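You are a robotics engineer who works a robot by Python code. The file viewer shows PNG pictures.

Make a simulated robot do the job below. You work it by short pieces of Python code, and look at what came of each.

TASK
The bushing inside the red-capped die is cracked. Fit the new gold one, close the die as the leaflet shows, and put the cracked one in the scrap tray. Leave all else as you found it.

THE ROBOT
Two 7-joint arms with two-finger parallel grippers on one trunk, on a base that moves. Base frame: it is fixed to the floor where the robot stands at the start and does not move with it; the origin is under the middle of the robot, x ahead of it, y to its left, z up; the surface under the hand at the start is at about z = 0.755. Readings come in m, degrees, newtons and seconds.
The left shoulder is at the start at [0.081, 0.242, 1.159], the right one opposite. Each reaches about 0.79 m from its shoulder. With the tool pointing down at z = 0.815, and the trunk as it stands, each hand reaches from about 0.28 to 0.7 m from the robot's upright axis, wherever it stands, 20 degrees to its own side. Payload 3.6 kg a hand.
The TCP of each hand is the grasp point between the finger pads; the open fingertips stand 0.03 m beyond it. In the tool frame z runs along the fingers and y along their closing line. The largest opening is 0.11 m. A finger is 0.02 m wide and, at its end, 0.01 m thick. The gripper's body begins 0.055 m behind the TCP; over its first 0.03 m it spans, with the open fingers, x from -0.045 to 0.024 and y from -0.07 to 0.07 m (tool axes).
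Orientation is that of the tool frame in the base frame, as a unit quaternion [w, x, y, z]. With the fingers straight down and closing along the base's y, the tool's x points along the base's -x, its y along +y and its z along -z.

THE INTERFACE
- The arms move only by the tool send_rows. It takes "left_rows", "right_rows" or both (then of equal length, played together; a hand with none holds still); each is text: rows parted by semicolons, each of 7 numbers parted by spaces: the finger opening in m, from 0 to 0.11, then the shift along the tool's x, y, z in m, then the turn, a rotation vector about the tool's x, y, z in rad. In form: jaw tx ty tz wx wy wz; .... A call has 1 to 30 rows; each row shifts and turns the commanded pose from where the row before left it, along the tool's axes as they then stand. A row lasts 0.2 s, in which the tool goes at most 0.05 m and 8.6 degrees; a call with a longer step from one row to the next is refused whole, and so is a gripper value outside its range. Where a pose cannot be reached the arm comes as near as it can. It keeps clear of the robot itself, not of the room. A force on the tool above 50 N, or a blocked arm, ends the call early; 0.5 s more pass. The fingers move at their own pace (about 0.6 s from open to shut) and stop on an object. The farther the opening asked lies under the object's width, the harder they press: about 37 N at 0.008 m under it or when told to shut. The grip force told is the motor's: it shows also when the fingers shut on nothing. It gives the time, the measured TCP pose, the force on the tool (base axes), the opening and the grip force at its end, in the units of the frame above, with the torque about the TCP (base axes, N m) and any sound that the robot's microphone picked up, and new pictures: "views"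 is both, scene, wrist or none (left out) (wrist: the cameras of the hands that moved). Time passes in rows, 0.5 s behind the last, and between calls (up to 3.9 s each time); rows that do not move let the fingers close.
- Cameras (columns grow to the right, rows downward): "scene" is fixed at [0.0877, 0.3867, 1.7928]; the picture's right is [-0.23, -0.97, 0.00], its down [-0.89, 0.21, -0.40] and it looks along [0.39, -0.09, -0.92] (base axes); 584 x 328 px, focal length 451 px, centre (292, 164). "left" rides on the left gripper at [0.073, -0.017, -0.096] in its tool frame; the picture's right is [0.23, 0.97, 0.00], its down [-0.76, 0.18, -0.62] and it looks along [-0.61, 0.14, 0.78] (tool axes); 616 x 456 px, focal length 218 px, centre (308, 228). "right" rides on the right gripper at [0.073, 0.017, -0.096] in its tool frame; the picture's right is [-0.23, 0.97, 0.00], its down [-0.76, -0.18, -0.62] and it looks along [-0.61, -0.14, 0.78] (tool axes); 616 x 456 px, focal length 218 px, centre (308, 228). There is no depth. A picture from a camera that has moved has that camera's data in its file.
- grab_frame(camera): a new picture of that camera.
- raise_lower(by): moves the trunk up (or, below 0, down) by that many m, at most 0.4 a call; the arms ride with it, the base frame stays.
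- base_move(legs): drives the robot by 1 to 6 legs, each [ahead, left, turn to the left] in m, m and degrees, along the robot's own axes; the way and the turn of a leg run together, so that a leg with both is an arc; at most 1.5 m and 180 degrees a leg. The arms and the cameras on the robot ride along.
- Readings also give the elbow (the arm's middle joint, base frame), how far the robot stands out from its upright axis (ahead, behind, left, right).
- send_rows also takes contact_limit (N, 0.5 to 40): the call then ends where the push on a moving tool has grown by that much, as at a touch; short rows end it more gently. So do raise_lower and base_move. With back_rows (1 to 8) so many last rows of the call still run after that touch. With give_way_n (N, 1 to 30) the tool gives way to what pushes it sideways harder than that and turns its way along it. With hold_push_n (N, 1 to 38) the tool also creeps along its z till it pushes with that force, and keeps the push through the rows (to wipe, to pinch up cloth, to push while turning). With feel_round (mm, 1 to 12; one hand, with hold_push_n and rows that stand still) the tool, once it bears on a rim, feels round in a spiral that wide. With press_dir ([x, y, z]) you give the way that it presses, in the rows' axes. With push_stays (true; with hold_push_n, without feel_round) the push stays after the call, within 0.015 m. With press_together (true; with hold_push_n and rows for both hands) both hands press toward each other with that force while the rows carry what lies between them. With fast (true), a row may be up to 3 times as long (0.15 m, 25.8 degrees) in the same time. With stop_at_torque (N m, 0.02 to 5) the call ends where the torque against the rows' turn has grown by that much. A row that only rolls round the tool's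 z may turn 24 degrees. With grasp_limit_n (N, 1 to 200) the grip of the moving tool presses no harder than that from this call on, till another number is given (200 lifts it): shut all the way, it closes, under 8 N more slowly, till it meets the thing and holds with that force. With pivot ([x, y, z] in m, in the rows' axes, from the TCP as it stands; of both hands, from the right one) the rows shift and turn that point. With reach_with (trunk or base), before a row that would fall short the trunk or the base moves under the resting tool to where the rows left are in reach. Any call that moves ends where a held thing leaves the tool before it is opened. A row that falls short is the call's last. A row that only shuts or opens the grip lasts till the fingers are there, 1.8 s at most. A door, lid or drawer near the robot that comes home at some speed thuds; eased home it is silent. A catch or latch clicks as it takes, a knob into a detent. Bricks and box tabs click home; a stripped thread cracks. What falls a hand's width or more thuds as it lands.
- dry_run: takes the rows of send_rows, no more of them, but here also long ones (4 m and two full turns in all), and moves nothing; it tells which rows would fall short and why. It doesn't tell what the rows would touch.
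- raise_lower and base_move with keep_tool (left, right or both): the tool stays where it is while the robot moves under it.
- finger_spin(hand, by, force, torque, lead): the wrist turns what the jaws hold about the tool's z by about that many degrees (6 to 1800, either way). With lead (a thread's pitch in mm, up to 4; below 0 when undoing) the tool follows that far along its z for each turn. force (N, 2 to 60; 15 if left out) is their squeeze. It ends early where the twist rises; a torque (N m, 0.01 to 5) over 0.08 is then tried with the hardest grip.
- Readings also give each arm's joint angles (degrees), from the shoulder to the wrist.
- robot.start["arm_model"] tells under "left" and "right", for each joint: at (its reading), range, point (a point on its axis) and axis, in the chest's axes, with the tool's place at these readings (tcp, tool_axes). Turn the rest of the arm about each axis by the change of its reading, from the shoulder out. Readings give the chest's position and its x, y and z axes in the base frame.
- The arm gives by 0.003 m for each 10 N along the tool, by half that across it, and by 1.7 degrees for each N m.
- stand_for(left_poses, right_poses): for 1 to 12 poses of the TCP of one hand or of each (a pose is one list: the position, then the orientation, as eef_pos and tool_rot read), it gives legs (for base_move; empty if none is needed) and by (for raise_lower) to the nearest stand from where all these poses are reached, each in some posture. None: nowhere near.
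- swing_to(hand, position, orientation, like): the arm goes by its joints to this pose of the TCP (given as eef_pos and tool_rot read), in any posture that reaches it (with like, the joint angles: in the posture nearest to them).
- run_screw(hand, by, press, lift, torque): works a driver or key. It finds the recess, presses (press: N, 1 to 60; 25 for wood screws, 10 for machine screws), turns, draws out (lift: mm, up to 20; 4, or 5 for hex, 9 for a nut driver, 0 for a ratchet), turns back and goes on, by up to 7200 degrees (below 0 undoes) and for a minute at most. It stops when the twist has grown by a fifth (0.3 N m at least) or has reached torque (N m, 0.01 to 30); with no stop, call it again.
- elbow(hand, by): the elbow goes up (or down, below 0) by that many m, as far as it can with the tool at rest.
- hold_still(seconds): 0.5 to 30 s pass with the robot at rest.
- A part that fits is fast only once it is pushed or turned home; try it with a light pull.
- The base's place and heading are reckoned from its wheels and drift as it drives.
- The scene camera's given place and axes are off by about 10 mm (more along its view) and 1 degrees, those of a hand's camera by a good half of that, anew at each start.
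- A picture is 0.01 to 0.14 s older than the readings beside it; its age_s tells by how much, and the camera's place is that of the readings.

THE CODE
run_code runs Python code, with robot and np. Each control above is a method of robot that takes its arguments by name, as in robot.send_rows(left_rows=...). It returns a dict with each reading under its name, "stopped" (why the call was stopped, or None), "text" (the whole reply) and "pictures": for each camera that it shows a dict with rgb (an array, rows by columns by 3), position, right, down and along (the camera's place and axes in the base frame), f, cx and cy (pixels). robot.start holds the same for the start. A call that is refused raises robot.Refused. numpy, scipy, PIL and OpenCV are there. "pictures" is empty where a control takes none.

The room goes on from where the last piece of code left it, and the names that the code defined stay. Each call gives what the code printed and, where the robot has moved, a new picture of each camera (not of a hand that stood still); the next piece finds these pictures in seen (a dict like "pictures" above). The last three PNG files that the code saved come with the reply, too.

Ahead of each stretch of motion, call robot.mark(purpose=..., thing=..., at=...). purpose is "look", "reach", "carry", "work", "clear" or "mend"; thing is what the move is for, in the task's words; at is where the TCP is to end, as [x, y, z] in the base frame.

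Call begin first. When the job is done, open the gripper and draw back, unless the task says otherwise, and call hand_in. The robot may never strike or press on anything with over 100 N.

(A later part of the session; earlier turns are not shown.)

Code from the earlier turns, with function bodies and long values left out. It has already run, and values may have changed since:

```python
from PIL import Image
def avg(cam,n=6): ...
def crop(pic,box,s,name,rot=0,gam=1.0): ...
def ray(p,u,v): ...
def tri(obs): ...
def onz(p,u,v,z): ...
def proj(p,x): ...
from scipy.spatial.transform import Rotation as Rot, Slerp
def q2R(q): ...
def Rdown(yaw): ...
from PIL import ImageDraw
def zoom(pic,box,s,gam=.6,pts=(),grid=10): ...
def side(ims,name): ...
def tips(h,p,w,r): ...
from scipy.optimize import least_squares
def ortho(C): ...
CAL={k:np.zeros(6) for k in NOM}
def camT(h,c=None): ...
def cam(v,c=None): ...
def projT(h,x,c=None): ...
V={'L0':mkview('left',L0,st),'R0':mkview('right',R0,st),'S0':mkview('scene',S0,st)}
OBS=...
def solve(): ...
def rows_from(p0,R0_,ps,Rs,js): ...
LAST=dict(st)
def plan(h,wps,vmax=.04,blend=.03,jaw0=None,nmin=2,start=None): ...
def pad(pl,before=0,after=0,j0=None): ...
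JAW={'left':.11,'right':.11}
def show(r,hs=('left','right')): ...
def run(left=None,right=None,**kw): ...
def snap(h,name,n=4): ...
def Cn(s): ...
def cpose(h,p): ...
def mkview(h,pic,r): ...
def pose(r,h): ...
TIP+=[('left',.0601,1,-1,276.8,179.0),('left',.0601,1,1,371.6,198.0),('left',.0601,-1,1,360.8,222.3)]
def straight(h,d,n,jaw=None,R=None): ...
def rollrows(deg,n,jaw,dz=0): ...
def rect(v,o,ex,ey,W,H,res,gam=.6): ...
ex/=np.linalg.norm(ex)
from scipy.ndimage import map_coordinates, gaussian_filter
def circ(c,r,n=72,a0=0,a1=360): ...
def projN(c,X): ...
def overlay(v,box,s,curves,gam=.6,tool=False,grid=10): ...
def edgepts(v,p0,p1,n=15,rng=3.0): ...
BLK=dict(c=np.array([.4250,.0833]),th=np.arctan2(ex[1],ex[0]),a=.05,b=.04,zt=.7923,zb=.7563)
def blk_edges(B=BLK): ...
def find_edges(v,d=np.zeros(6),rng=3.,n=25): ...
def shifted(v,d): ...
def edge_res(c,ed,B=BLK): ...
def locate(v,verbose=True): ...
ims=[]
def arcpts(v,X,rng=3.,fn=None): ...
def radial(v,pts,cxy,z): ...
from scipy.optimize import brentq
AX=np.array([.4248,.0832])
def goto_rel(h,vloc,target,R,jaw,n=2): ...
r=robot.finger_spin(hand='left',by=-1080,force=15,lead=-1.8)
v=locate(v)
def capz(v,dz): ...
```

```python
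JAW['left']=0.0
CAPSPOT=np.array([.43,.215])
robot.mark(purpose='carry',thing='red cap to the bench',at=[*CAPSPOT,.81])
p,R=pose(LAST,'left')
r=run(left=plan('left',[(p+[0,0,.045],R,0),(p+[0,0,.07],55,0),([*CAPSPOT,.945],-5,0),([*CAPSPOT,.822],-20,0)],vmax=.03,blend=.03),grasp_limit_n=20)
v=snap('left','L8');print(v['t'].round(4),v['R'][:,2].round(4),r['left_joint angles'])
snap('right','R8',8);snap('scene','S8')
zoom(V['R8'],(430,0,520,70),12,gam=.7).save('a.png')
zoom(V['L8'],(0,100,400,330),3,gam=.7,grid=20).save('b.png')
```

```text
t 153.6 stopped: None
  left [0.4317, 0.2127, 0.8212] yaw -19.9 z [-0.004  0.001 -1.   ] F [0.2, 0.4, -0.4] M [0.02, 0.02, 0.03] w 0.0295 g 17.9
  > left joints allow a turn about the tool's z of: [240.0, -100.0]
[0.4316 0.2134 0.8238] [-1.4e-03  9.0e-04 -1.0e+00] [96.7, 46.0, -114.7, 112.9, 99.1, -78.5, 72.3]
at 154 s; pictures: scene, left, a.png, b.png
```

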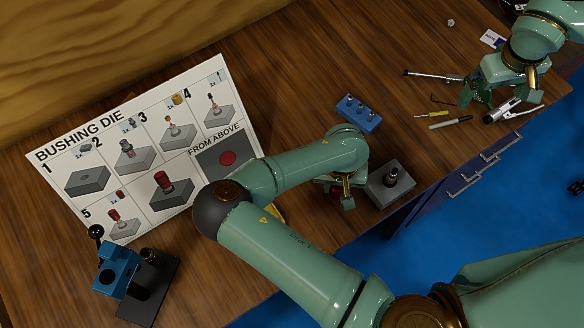

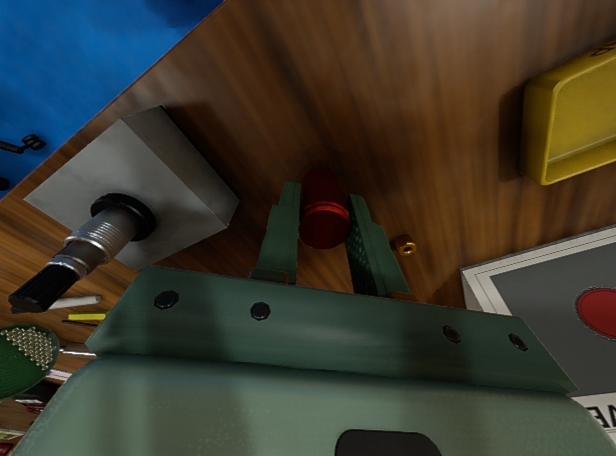

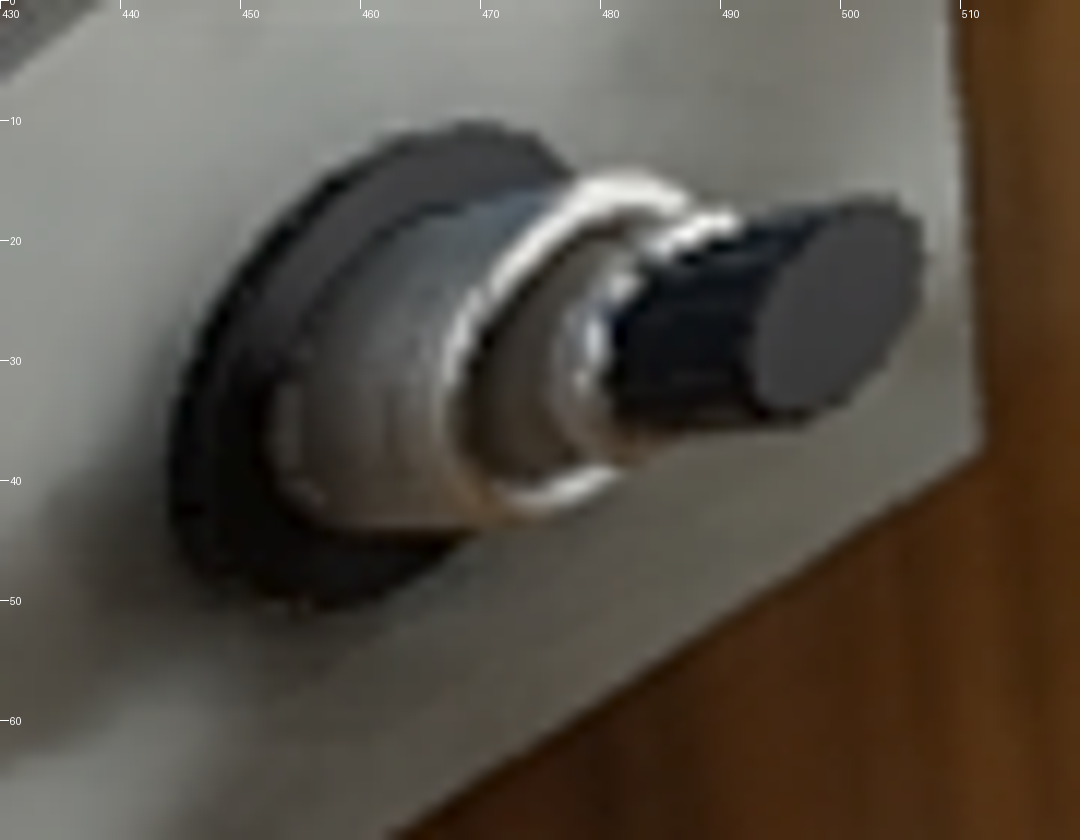

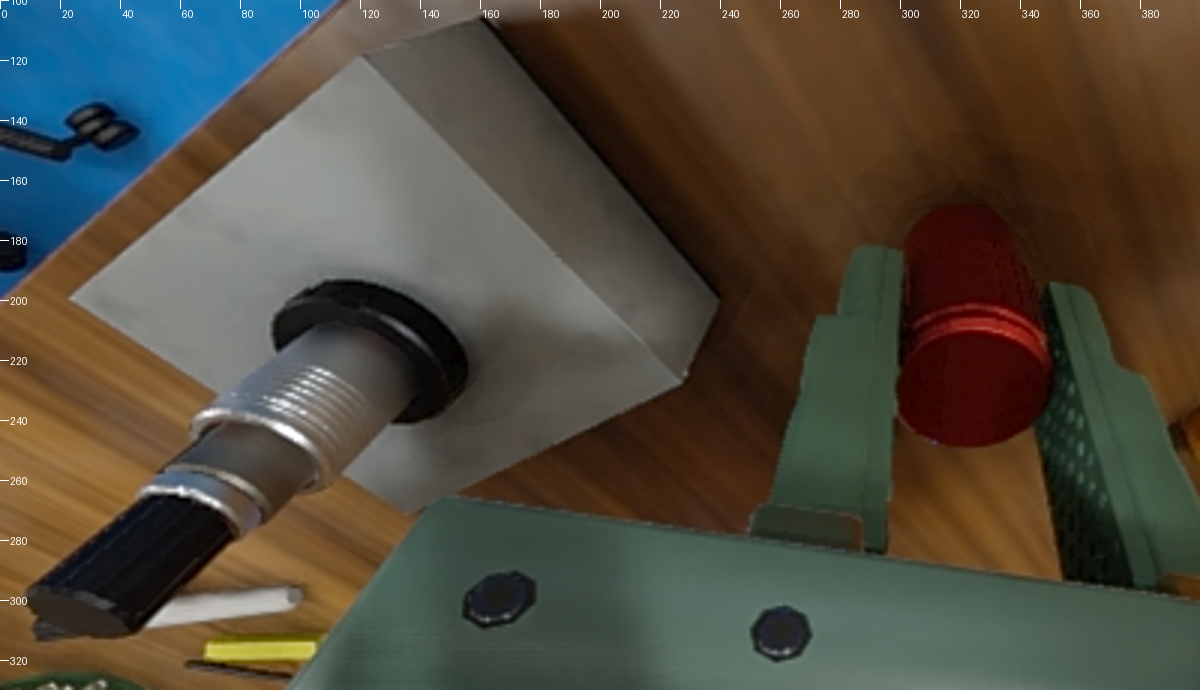

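```python
r=run(left=straight('left',[0,0,-.018],6),contact_limit=3)
v=snap('left','L9',8);print(v['t'].round(4),v['R'][:,2].round(4))
for k in ('L8','L9','R8'):
    print(k,end=' ');locate(V[k])
zoom(V['L9'],(0,180,180,350),6.5,gam=.7,grid=10).save('a.png')
zoom(V['L9'],(280,140,440,290),6,gam=.6,grid=10).save('b.png')
```

```text
t 155.5 stopped: stopped in row 6 (left hand): the force on the tool changed by as much as was asked; the commanded pose now lies on the row's line, as far along as the tool got
  left [0.4314, 0.2135, 0.8056] yaw -19.8 z [-0.004  0.001 -1.   ] F [0.1, 0.8, 0.1] M [-0.02, -0.01, -0.03] w 0.0295 g 18.0
  > left joints allow a turn about the tool's z of: [240.0, -100.0]
  > stopped in row 6 (left hand): the force on the tool changed by as much as was asked; the commanded pose now lies on the row's line, as far along as the tool got
[0.4314 0.214  0.8077] [-1.2e-03  1.0e-04 -1.0e+00]
L8 {'near': 25, 'far': 20, 'right': 16, 'leftb': 25} d mm [ 0.83 -1.86 -1.23] [ 0.31  0.06 -0.22] rms 0.12
L9 {'near': 23, 'far': 14, 'right': 14, 'leftb': 25} d mm [ 1.45 -1.38 -0.03] [ 0.39  0.06 -0.14] rms 0.1
R8 {'left': 9, 'far': 25, 'nearb': 5, 'rightb': 24} d mm [-2.7  -0.41 -0.36] [-0.01  0.07 -0.17] rms 0.18
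at 156 s; pictures: scene, left, a.png, b.png
```

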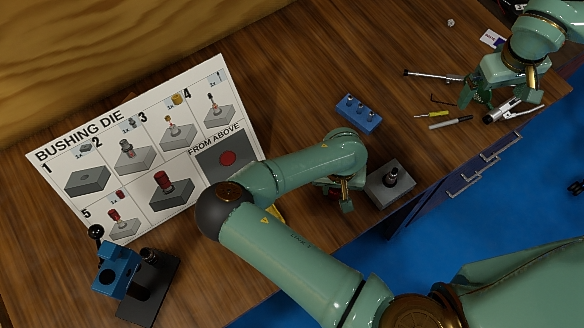

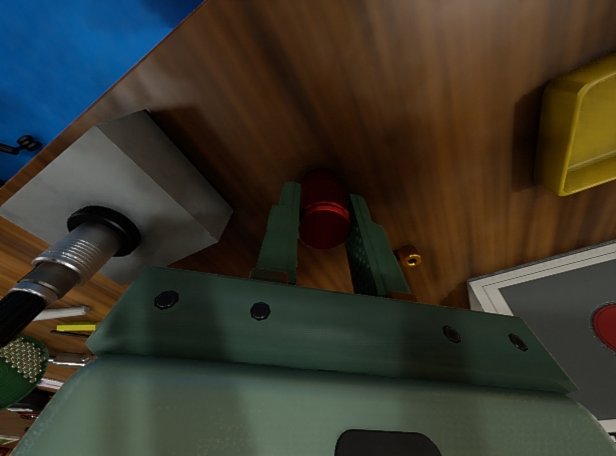

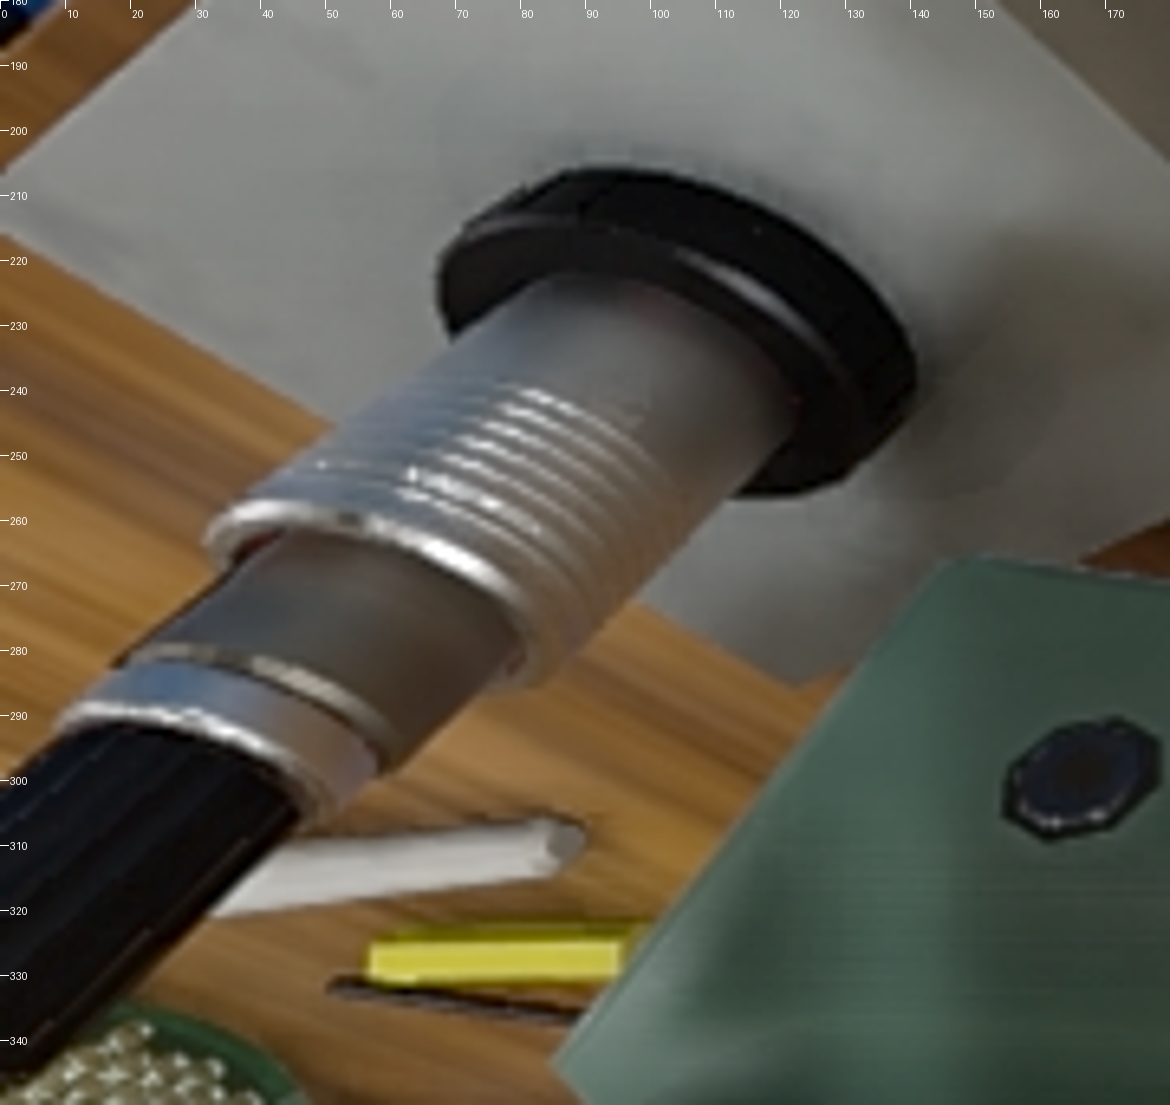

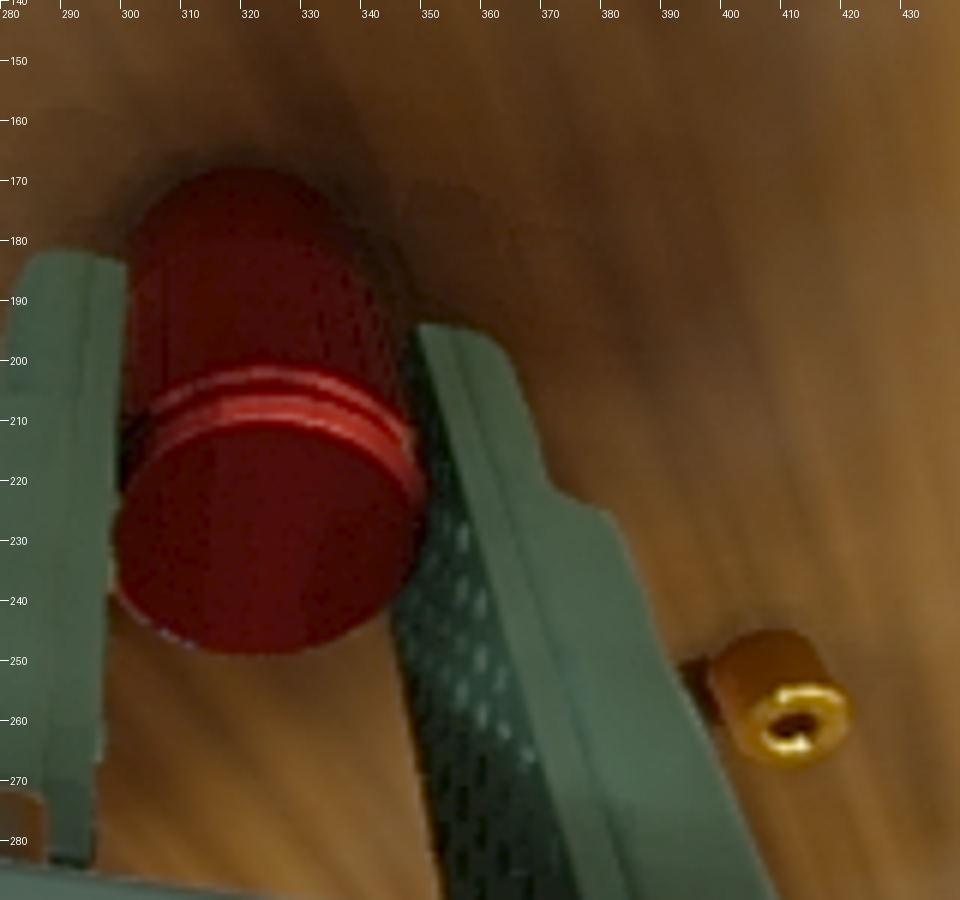

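```python
CAPSET=dict(t=V['L9']['t'].copy(),R=V['L9']['R'].copy(),rd=np.array(LAST['left_eef_pos']))
BUSH=np.array([.5089,.2856,.767])
ims=[]
for k in ('L2','L4','L5','L6','L8','L9'):
    u,w=proj(cam(V[k]),BUSH);u=int(u);w=int(w)
    ims.append(zoom(V[k],(u-16,w-16,u+16,w+16),12,gam=.7,grid=5))
o=Image.new('RGB',(384*3,768))
for i,im in enumerate(ims):o.paste(im,(384*(i%3),384*(i//3)))
o.save('a.png')
def profile(v,cxy,z0,z1,w=.02,res=8e-5,gam=.6):
    c=cam(v);d=np.r_[cxy,0]-c['position'];d[2]=0;d/=np.linalg.norm(d);e=np.array([d[1],-d[0],0])
    im=rect(v,np.r_[cxy,z1]-w*e,e,[0,0,-1],int(2*w/res),int((z1-z0)/res),res,gam);dr=ImageDraw.Draw(im)
    for z in np.arange(np.ceil(z0*200)/200,z1,.005):
        y=(z1-z)/res;dr.line([(0,y),(20,y)],fill='white');dr.text((22,y-5),'%.3f'%z,fill='white')
    for x in np.arange(-.015,.0151,.005):
        X=(x+w)/res;dr.line([(X,0),(X,15)],fill='white');dr.text((X+2,15),'%d'%round(x*1e3),fill='white')
    return im
side([profile(shifted(V[k],V[k]['d']),BLK['c'],.785,.872) for k in ('L8','L9')],'b.png')
side([zoom(V['L9'],(275,170,315,210),12),zoom(V['L9'],(335,180,375,230),12)],'c.png')
```

```text
at 156 s; pictures: a.png, b.png, c.png
```

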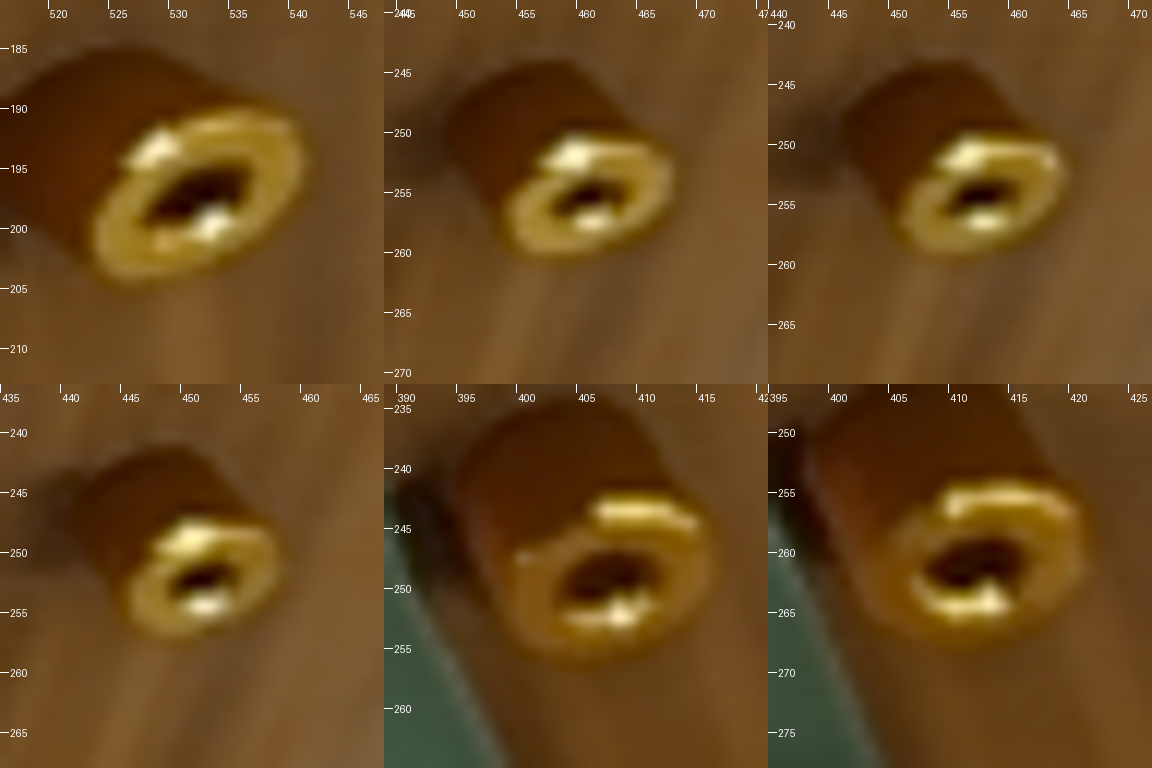

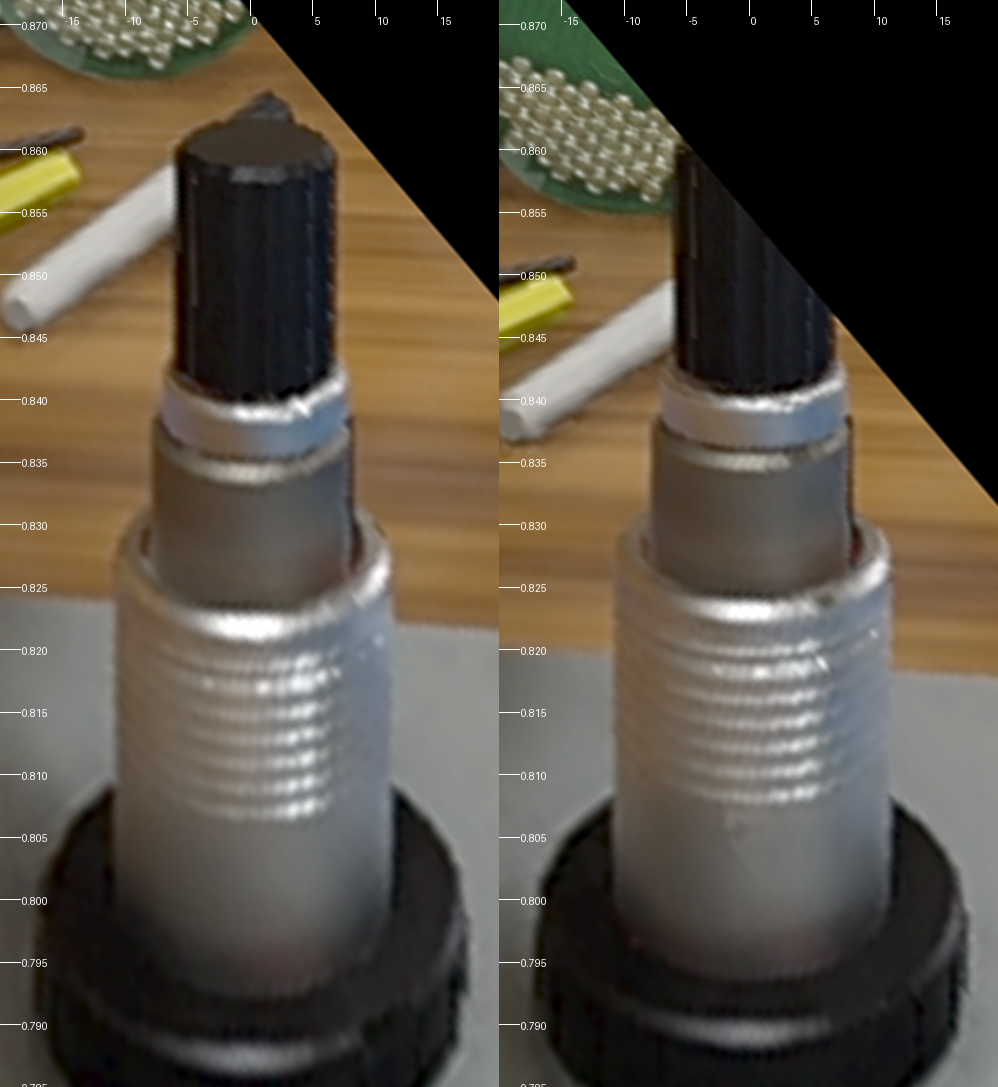

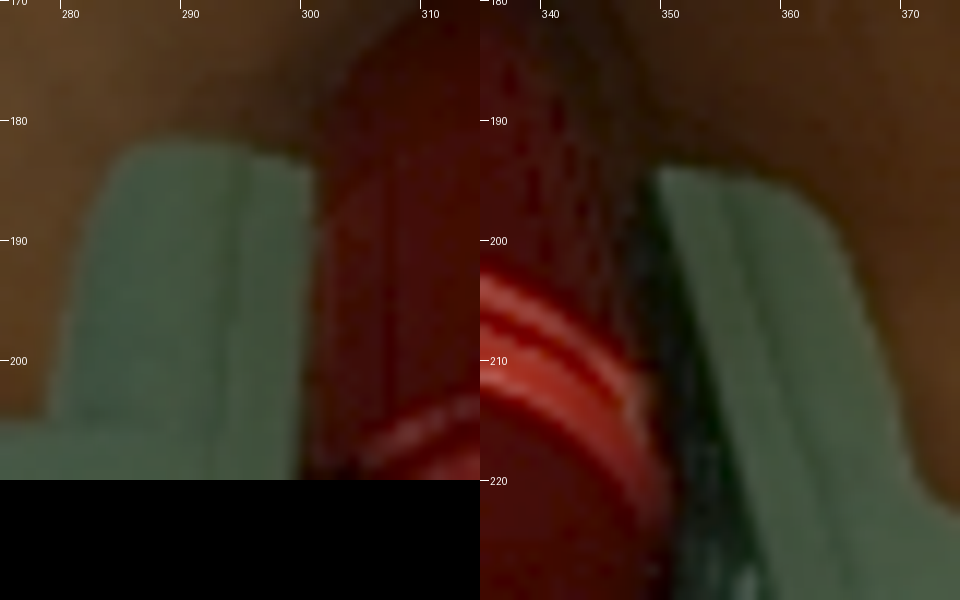

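```python
def bpick(k,i,x,y):
    u,w=proj(cam(V[k]),BUSH);return (k,int(u)-16+(x-384*(i%3))/12,int(w)-16+(y-384*(i//3))/12)
OBS['bush']+=[bpick('L2',0,198,197),bpick('L4',1,590,198),bpick('L5',2,982,196),bpick('L6',3,204,578),bpick('L8',4,609,580),bpick('L9',5,976,566)]
TIP+=[('left',.0295,1,-1,301.2,183.6),('left',.0295,1,1,349.6,193.7)]
for n in ('cap',): OBS.pop(n,None)
for n in ('bFR','bNR','bFL','bNRb'): OBS.pop(n,None)
OBS['blue']=[o for o in OBS['blue']];
locate(V['L7'])
def bundle(keys,verbose=True):
    names=list(OBS);nk=len(keys)
    x0=np.concatenate([CAL['left'],CAL['right'],CAL['scene'],[.03,.01],[*BLK['c'],BLK['th'],BLK['zt'],BLK['zb'],BLK['a'],BLK['b']],np.zeros(6*nk)]+[tri([(cam(V[a]),u,v) for a,u,v in OBS[n]])[0] for n in names])
    def unpack(x):
        B=dict(c=x[20:22],th=x[22],zt=x[23],zb=x[24],a=x[25],b=x[26]);return B,x[27:27+6*nk].reshape(-1,6),x[27+6*nk:].reshape(-1,3)
    def f(x):
        c={'left':x[:6],'right':x[6:12],'scene':x[12:18]};r=[];B,D,X=unpack(x)
        for h in c:
            k=1.0 if h=='scene' else .6
            r+=list(c[h][:3]/(.01*k))+list(c[h][3:]/(np.radians(1)*k))
        r+=[(x[18]-.03)/.0007,(x[19]-.01)/.0005,(B['a']-.05)/.001,(B['b']-.04)/.001]
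        for h,w,sx,sy,u,v in TIP: r+=list((projT(h,[sx*x[19],sy*w/2,x[18]],c[h])-[u,v])/.35)
        cs={'S0':cam(V['S0'],c['scene'])}
        for k,d in zip(keys,D):
            cs[k]=cam(shifted(V[k],d),c[V[k]['h']]);r+=list(d[:3]/.0008)+list(d[3:]/.0012)
            if 'ed' in V[k]: r+=list(edge_res(cs[k],V[k]['ed'],B)/.5)
        for i,n in enumerate(names):
            for a,u,v in OBS[n]: r+=list((proj(cs[a],X[i])-[u,v])/.4)
        return np.array(r)
    s=least_squares(f,x0,x_scale=.001,loss='soft_l1',f_scale=2);x=s.x;B,D,X=unpack(x)
    CAL.update(left=x[:6],right=x[6:12],scene=x[12:18]);BLK.update(B)
    sd=np.sqrt(np.diag(np.linalg.inv(s.jac.T@s.jac)))
    print('cost',s.cost,len(s.fun),len(x),'tip',x[18:20]);print({k:np.round(v,4) for k,v in B.items()})
    for i,h in enumerate(CAL):print(h,(CAL[h][:3]*1e3).round(1),np.degrees(CAL[h][3:]).round(2),'sd',(sd[6*i:6*i+3]*1e3).round(1),np.degrees(sd[6*i+3:6*i+6]).round(2))
    for k,d in zip(keys,D):
        V[k]['d']=d
        if verbose:print(k,(d[:3]*1e3).round(1),np.degrees(d[3:]).round(2),(V[k]['t']+d[:3]).round(4))
    PT.update({n:X[i] for i,n in enumerate(names)});print({n:X[i].round(4) for i,n in enumerate(names)})
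    print('tip res',(s.fun[22:22+2*len(TIP)]*.35).round(1))
PT={}
KEYS=['L0','L1','L2','L4','L5','L6','L7','L8','L9','R0','R8']
bundle(KEYS)
side([profile(shifted(V[k],V[k]['d']),PT['bush'][:2],.745,.78,w=.015,res=6e-5) for k in ('L2','L9')],'a.png')
side([profile(shifted(V[k],V[k]['d']),BLK['c'],.815,.868,w=.015,res=6e-5) for k in ('L8','L9')],'b.png')
```

```text
{'far': 14, 'nearb': 19} d mm [0.57 0.21 0.13] [ 0.   -0.   -0.03] rms 0.16
cost 44.91832981206109 896 102 tip [0.02992547 0.00979864]
{'c': array([0.4243, 0.0839]), 'th': np.float64(1.9331), 'zt': np.float64(0.7925), 'zb': np.float64(0.7561), 'a': np.float64(0.05), 'b': np.float64(0.04)}
left [-3.1 -6.8  6.7] [-0.04 -0.62  0.39] sd [0.3 0.3 0.7] [0.11 0.11 0.08]
right [ 0.3 -8.5 -2.3] [ 0.33 -0.18  0.63] sd [0.5 0.4 0.8] [0.19 0.14 0.09]
scene [ 4.9 -1.4 -6.3] [ 0.   -0.56 -0.  ] sd [8.6 8.5 7.6] [0.47 0.45 0.35]
L0 [ 0.2 -0.2  0.4] [-0.01  0.    0.02] [0.4581 0.268  1.0224]
L1 [-0.5  0.4 -0.4] [-0.01 -0.01  0.04] [0.4224 0.0849 0.9156]
L2 [-0.3  0.8 -0.1] [0.   0.01 0.  ] [0.4241 0.0835 0.8698]
L4 [-0.4  0.4 -0.6] [-0.    0.01 -0.02] [0.4245 0.0834 0.8702]
L5 [-0.1 -0.6  0. ] [-0.01  0.01 -0.01] [0.4219 0.0838 0.873 ]
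L6 [ 0.5 -0.2  0.2] [ 0.   -0.01  0.02] [0.4228 0.0835 0.8777]
L7 [0.6 0.2 0.3] [ 0.   -0.01  0.01] [0.423  0.0852 0.8839]
L8 [-0.5 -0.7 -0.7] [-0.01  0.   -0.04] [0.4311 0.2127 0.8231]
L9 [ 0.2 -0.1  0.3] [ 0.02 -0.01  0.  ] [0.4316 0.2139 0.808 ]
R0 [1.2 0.3 0.6] [ 0.02 -0.03 -0.02] [ 0.4777 -0.1013  1.0311]
R8 [-0.8 -0.1 -0. ] [-0.    0.03  0.  ] [ 0.4775 -0.1012  1.0317]
{'bush': array([0.5078, 0.2862, 0.7674]), 'blue': array([0.5681, 0.0849, 0.7556]), 'blueT': array([0.5986, 0.0417, 0.7758])}
tip res [-0.5  0.1  0.3 -0.4  0.  -0.1  0.2  0.5  0.   0.1  0.  -0.1  0.1 -0.2
 -0.2  0.1  0.1 -0.1  0.2  0.  -0.3 -0.   1.   0.4 -0.9 -0.3]
at 156 s; pictures: a.png, b.png
```

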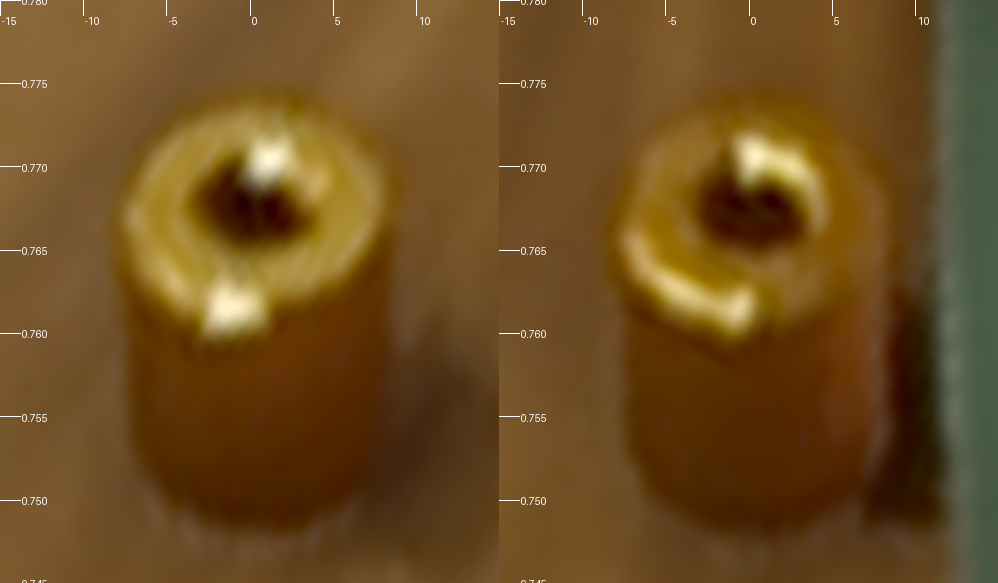

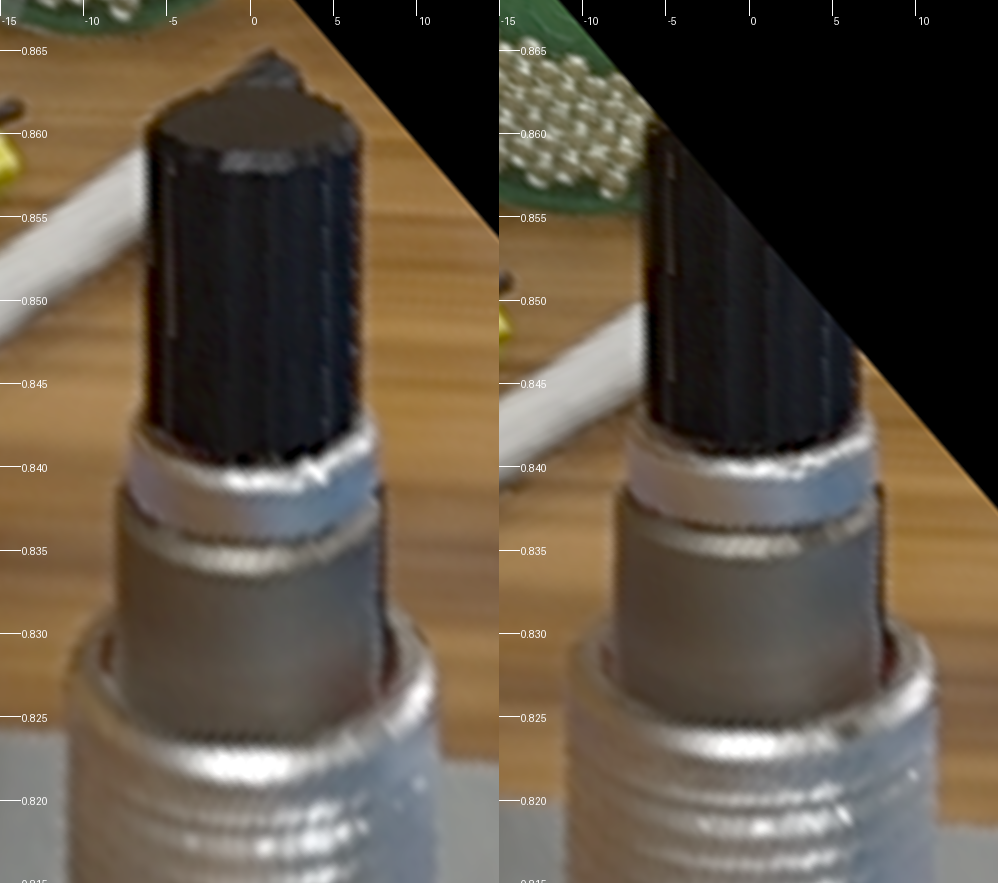

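```python
AX=BLK['c'].copy()
robot.mark(purpose='clear',thing='red cap on the bench',at=[.44,.275,.90])
p,R=pose(LAST,'left')
pl=pad(plan('left',[(p+[0,0,.05],R,.05),([.44,.275,.90],-20,.045)],jaw0=.05,blend=.025),3,0,j0=.05)
pr=pad(plan('right',[([.44,.04,.975],25,.05),([*AX,.945],30,.04),([*AX,.905],30,.035)],vmax=.035,blend=.03),3,0,j0=.11)
print(len(pl[2]),len(pr[2]))
print(robot.dry_run(left_rows=rows_from(*pad(pl,0,max(0,len(pr[2])-len(pl[2])))),right_rows=rows_from(*pad(pr,0,max(0,len(pl[2])-len(pr[2])))))['text'])
robot.mark(purpose='reach',thing='pin of the die (left hand lets go of the cap)',at=[*AX,.8735])
r=run(left=pl,right=pr)
snap('left','L10',6);snap('right','R10',6)
for k in ('L10','R10'): print(k,V[k]['t'].round(4),end=' ');print(locate(V[k])['t'].round(4))
v=shifted(V['R10'],V['R10']['d'])
overlay(v,(250,120,380,250),8,[circ([*AX,.8605],.006,24),circ([*AX,.8275],.011,36)]).save('a.png')
print(r['right_joint angles'])
```

```text
9 13
every row is in reach
t 159.4 stopped: None
  left [0.4397, 0.2748, 0.8977] yaw -20.0 z [-0.001 -0.004 -1.   ] F [-0.3, -0.2, -0.2] M [-0.01, -0.02, 0.02] w 0.0445 g 0.1
  right [0.4223, 0.0842, 0.9059] yaw 29.8 z [-0.005  0.003 -1.   ] F [-0.9, 0.5, -0.2] M [-0.02, -0.01, -0.01] w 0.0359 g 0.1
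  > left joints allow a turn about the tool's z of: [240.0, -120.0]
  > right joints allow a turn about the tool's z of: [340.0, -20.0]
L10 [0.4388 0.2741 0.8987] {'near': 25, 'far': 25, 'right': 17, 'leftb': 25} d mm [ 0.78 -0.1   0.26] [-0.03 -0.   -0.01] rms 0.14
[0.4396 0.274  0.899 ]
R10 [0.4232 0.0856 0.9049] {'left': 22, 'far': 11, 'right': 25, 'nearb': 25} d mm [-0.64 -1.39  1.06] [ 0.    0.   -0.11] rms 0.16
[0.4225 0.0843 0.9059]
[107.5, -4.8, -110.2, 87.2, -104.2, 82.4, -144.6]
at 159 s; pictures: scene, right, left, a.png
```

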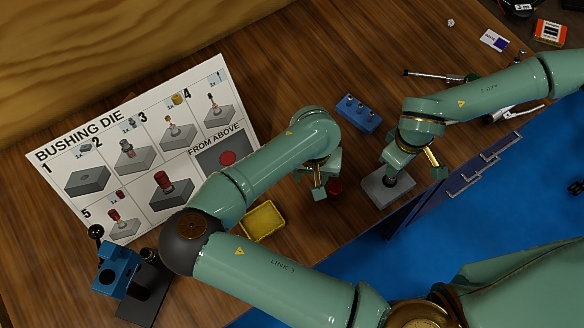

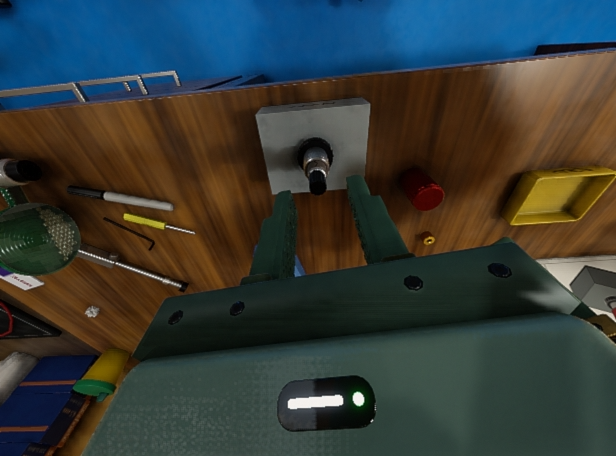

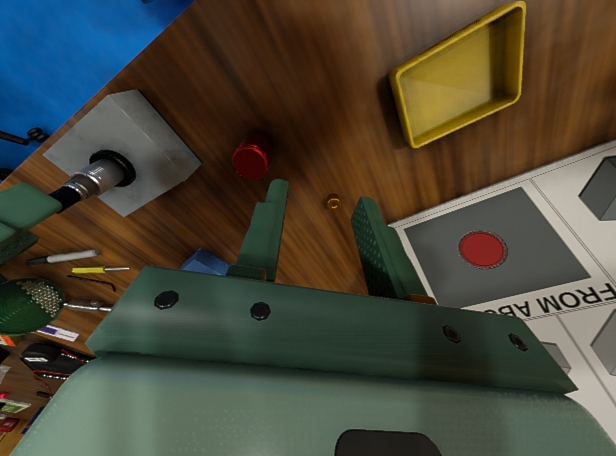

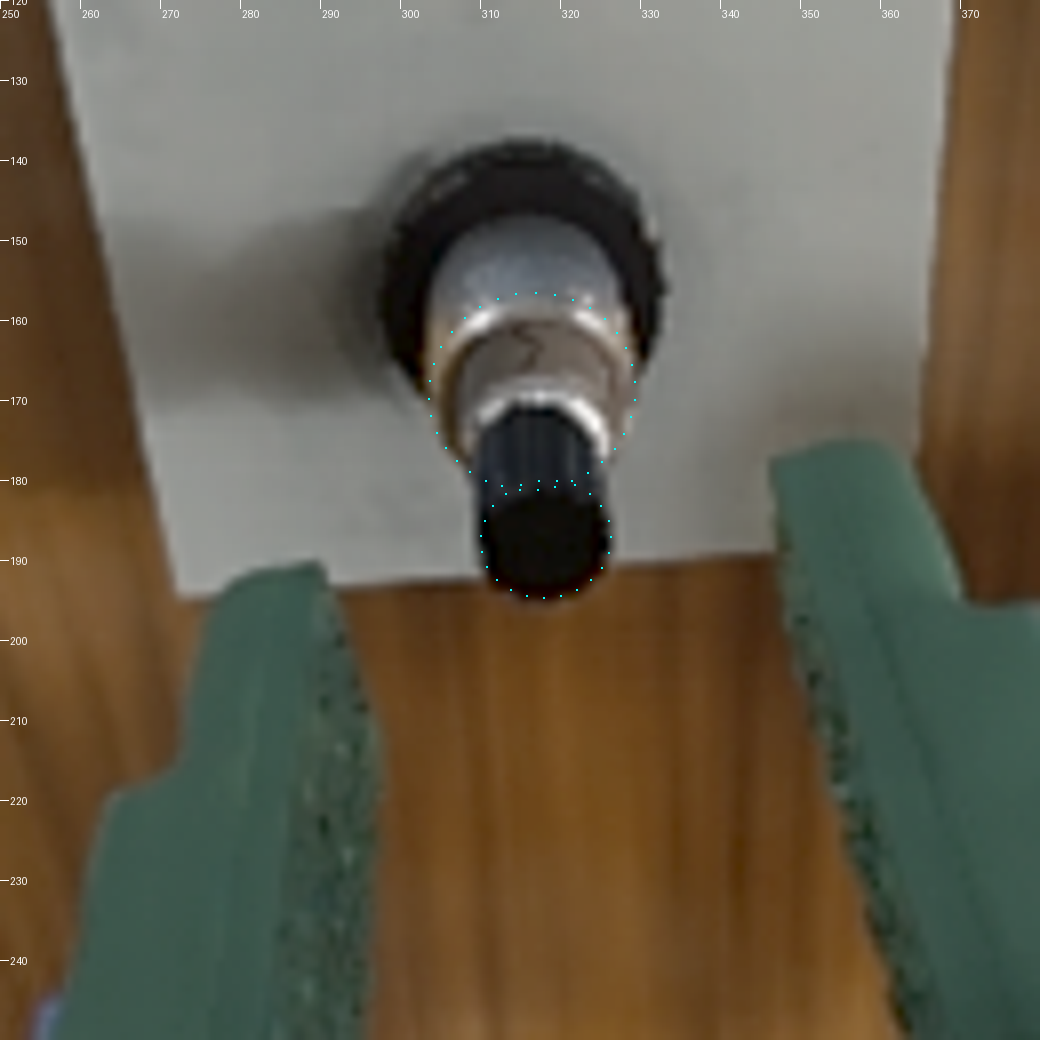

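```python
TIP+=[('right',.0359,1,-1,290.2,190.2),('right',.0359,1,1,346.0,177.2)]
KEYS+=['L10','R10'];bundle(KEYS,False);AX=BLK['c'].copy()
v=shifted(V['R10'],V['R10']['d']);print(v['t'].round(4))
def vplan(h,v,wps,**kw): return plan(h,wps,start=(v['t'],v['R']),**kw)
def then_jaw(pl,j,n=1):
    p0,R0_,ps,Rs,js=pl;return p0,R0_,ps+[ps[-1]]*n,Rs+[Rs[-1]]*n,js+[j]*n
robot.mark(purpose='reach',thing='pin of the die',at=[*AX,.874])
pl=vplan('right',v,[([*AX,.893],30,.028),([*AX,.874],30,.022)],vmax=.015)
r=run(right=then_jaw(pl,0,3),grasp_limit_n=20)
snap('right','R11',6);snap('left','L11',6)
for k in ('L11','R11'): print(k,V[k]['t'].round(4),end=' ');print(locate(V[k])['t'].round(4))
zoom(V['R11'],(260,130,380,250),8).save('a.png')
zoom(V['L11'],(0,130,150,260),7).save('b.png')
```

```text
cost 60.068778336763614 1087 114 tip [0.02992429 0.0097685 ]
{'c': array([0.4243, 0.0841]), 'th': np.float64(1.9337), 'zt': np.float64(0.7924), 'zb': np.float64(0.756), 'a': np.float64(0.05), 'b': np.float64(0.04)}
left [-3.1 -6.9  6.8] [-0.05 -0.6   0.37] sd [0.3 0.3 0.7] [0.1  0.1  0.08]
right [ 0.3 -8.4 -2.3] [ 0.35 -0.21  0.66] sd [0.5 0.4 0.8] [0.17 0.13 0.09]
scene [ 5.  -1.5 -6.5] [-0.   -0.57 -0.02] sd [8.6 8.5 7.6] [0.47 0.45 0.35]
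{'bush': array([0.5078, 0.2863, 0.7673]), 'blue': array([0.5682, 0.0851, 0.7554]), 'blueT': array([0.5986, 0.042 , 0.7757])}
tip res [-0.5  0.1  0.2 -0.5  0.  -0.   0.2  0.5  0.1  0.3  0.1  0.1  0.1 -0.1
 -0.2  0.1  0.1 -0.1  0.2  0.1 -0.2 -0.   0.9  0.4 -0.9 -0.3  0.7 -0.7
 -0.7  0.1]
[0.4227 0.0845 0.9057]
t 161.8 stopped: None
  right [0.4229, 0.0842, 0.8737] yaw 30.4 z [-0.002 -0.001 -1.   ] F [0.2, 0.3, 1.0] M [-0.02, -0.01, 0.02] w 0.0135 g 17.9
  > right joints allow a turn about the tool's z of: [340.0, -30.0]
L11 [0.4387 0.2741 0.8987] {'near': 25, 'far': 25, 'right': 13, 'leftb': 25} d mm [ 0.9  -0.11  0.21] [-0.01  0.01 -0.04] rms 0.07
[0.4396 0.274  0.8989]
R11 [0.4235 0.0856 0.8737] {'left': 25, 'far': 5, 'right': 25, 'nearb': 25} d mm [ 0.   -1.67  0.46] [-0.   -0.02 -0.02] rms 0.15
[0.4235 0.084  0.8741]
at 162 s; pictures: scene, right, a.png, b.png
```

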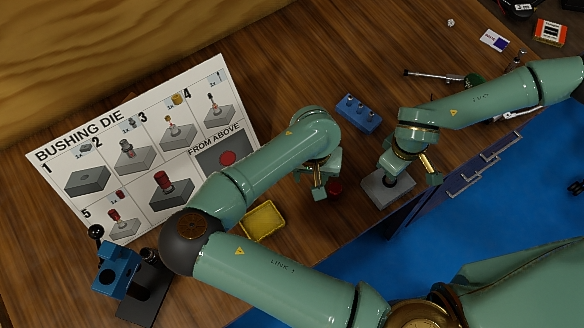

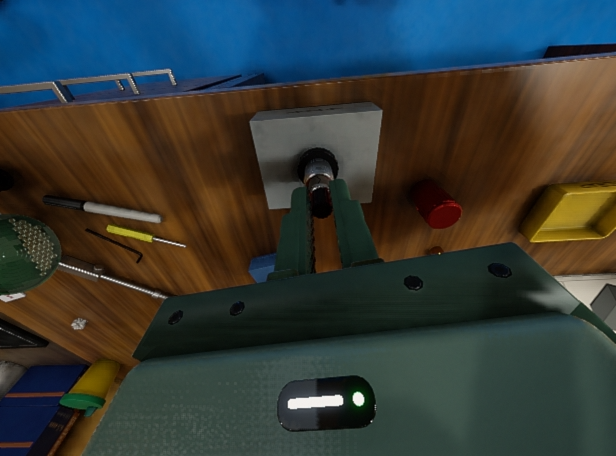

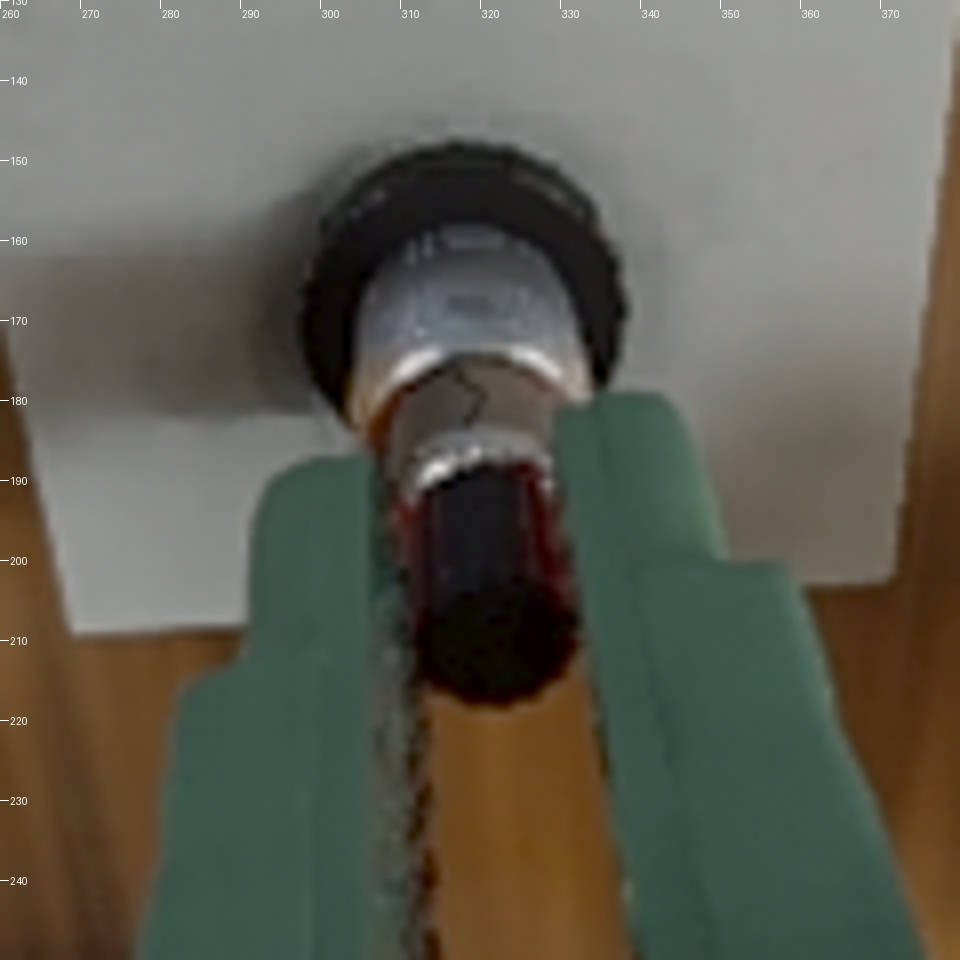

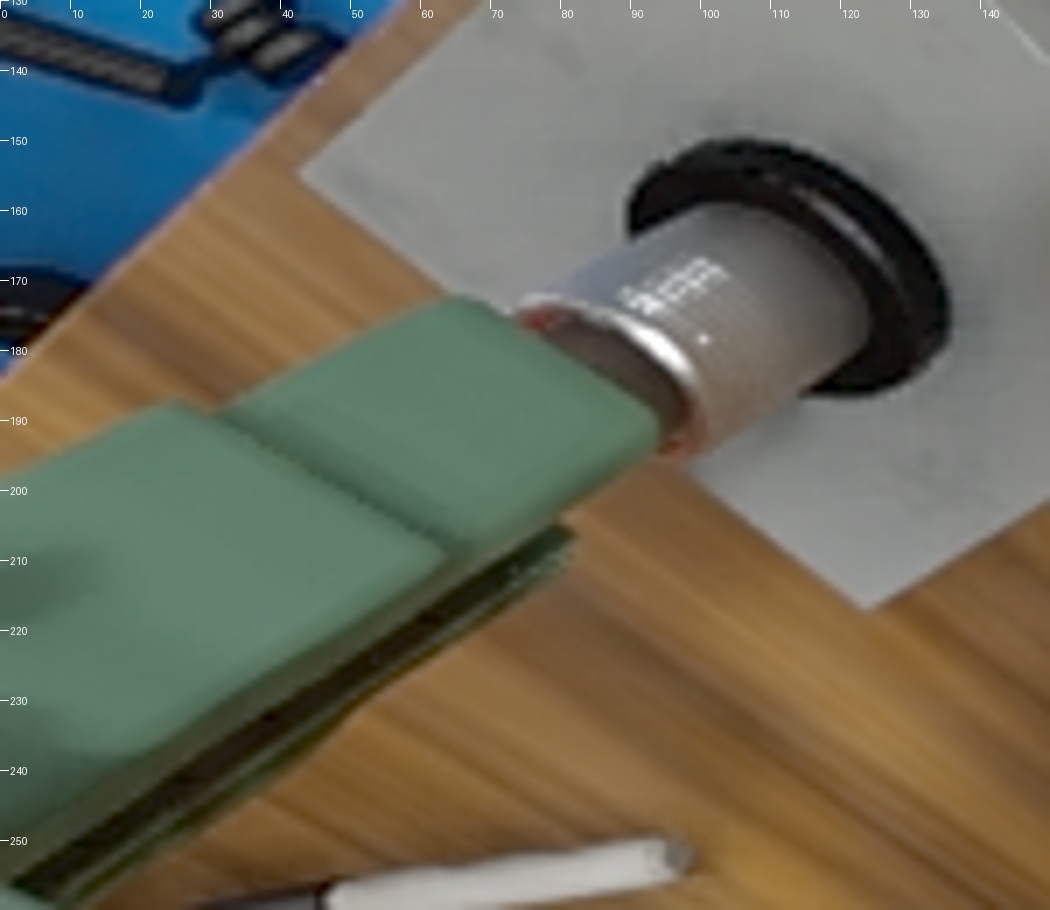

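```python
PINGRIP=shifted(V['R11'],V['R11']['d'])
robot.mark(purpose='work',thing='draw the pin out of the die',at=[*AX,.944])
r=run(right=straight('right',[0,0,.07],14),contact_limit=5)
snap('right','R12',8);snap('left','L12',8)
for k in ('L12','R12'): print(k,V[k]['t'].round(4),end=' ');print(locate(V[k])['t'].round(4))
zoom(V['R12'],(260,110,380,230),8).save('a.png')
zoom(V['L12'],(0,130,150,280),7).save('b.png')
```

```text
t 165.0 stopped: None
  right [0.4222, 0.0833, 0.9447] yaw 30.4 z [-0.002 -0.001 -1.   ] F [0.0, 0.3, -0.3] M [-0.02, 0.03, -0.01] w 0.0135 g 18.0
  > right joints allow a turn about the tool's z of: [350.0, -20.0]
L12 [0.4387 0.2741 0.8987] {'near': 20, 'far': 25, 'right': 16, 'leftb': 25} d mm [ 0.75 -0.06  0.17] [-0.01  0.01 -0.  ] rms 0.07
[0.4395 0.274  0.8989]
R12 [0.4246 0.0844 0.9437] {'left': 25, 'far': 22, 'right': 25, 'nearb': 25} d mm [ 0.01 -0.04  1.21] [ 0.01  0.   -0.06] rms 0.14
[0.4246 0.0844 0.9449]
at 165 s; pictures: scene, right, a.png, b.png
```

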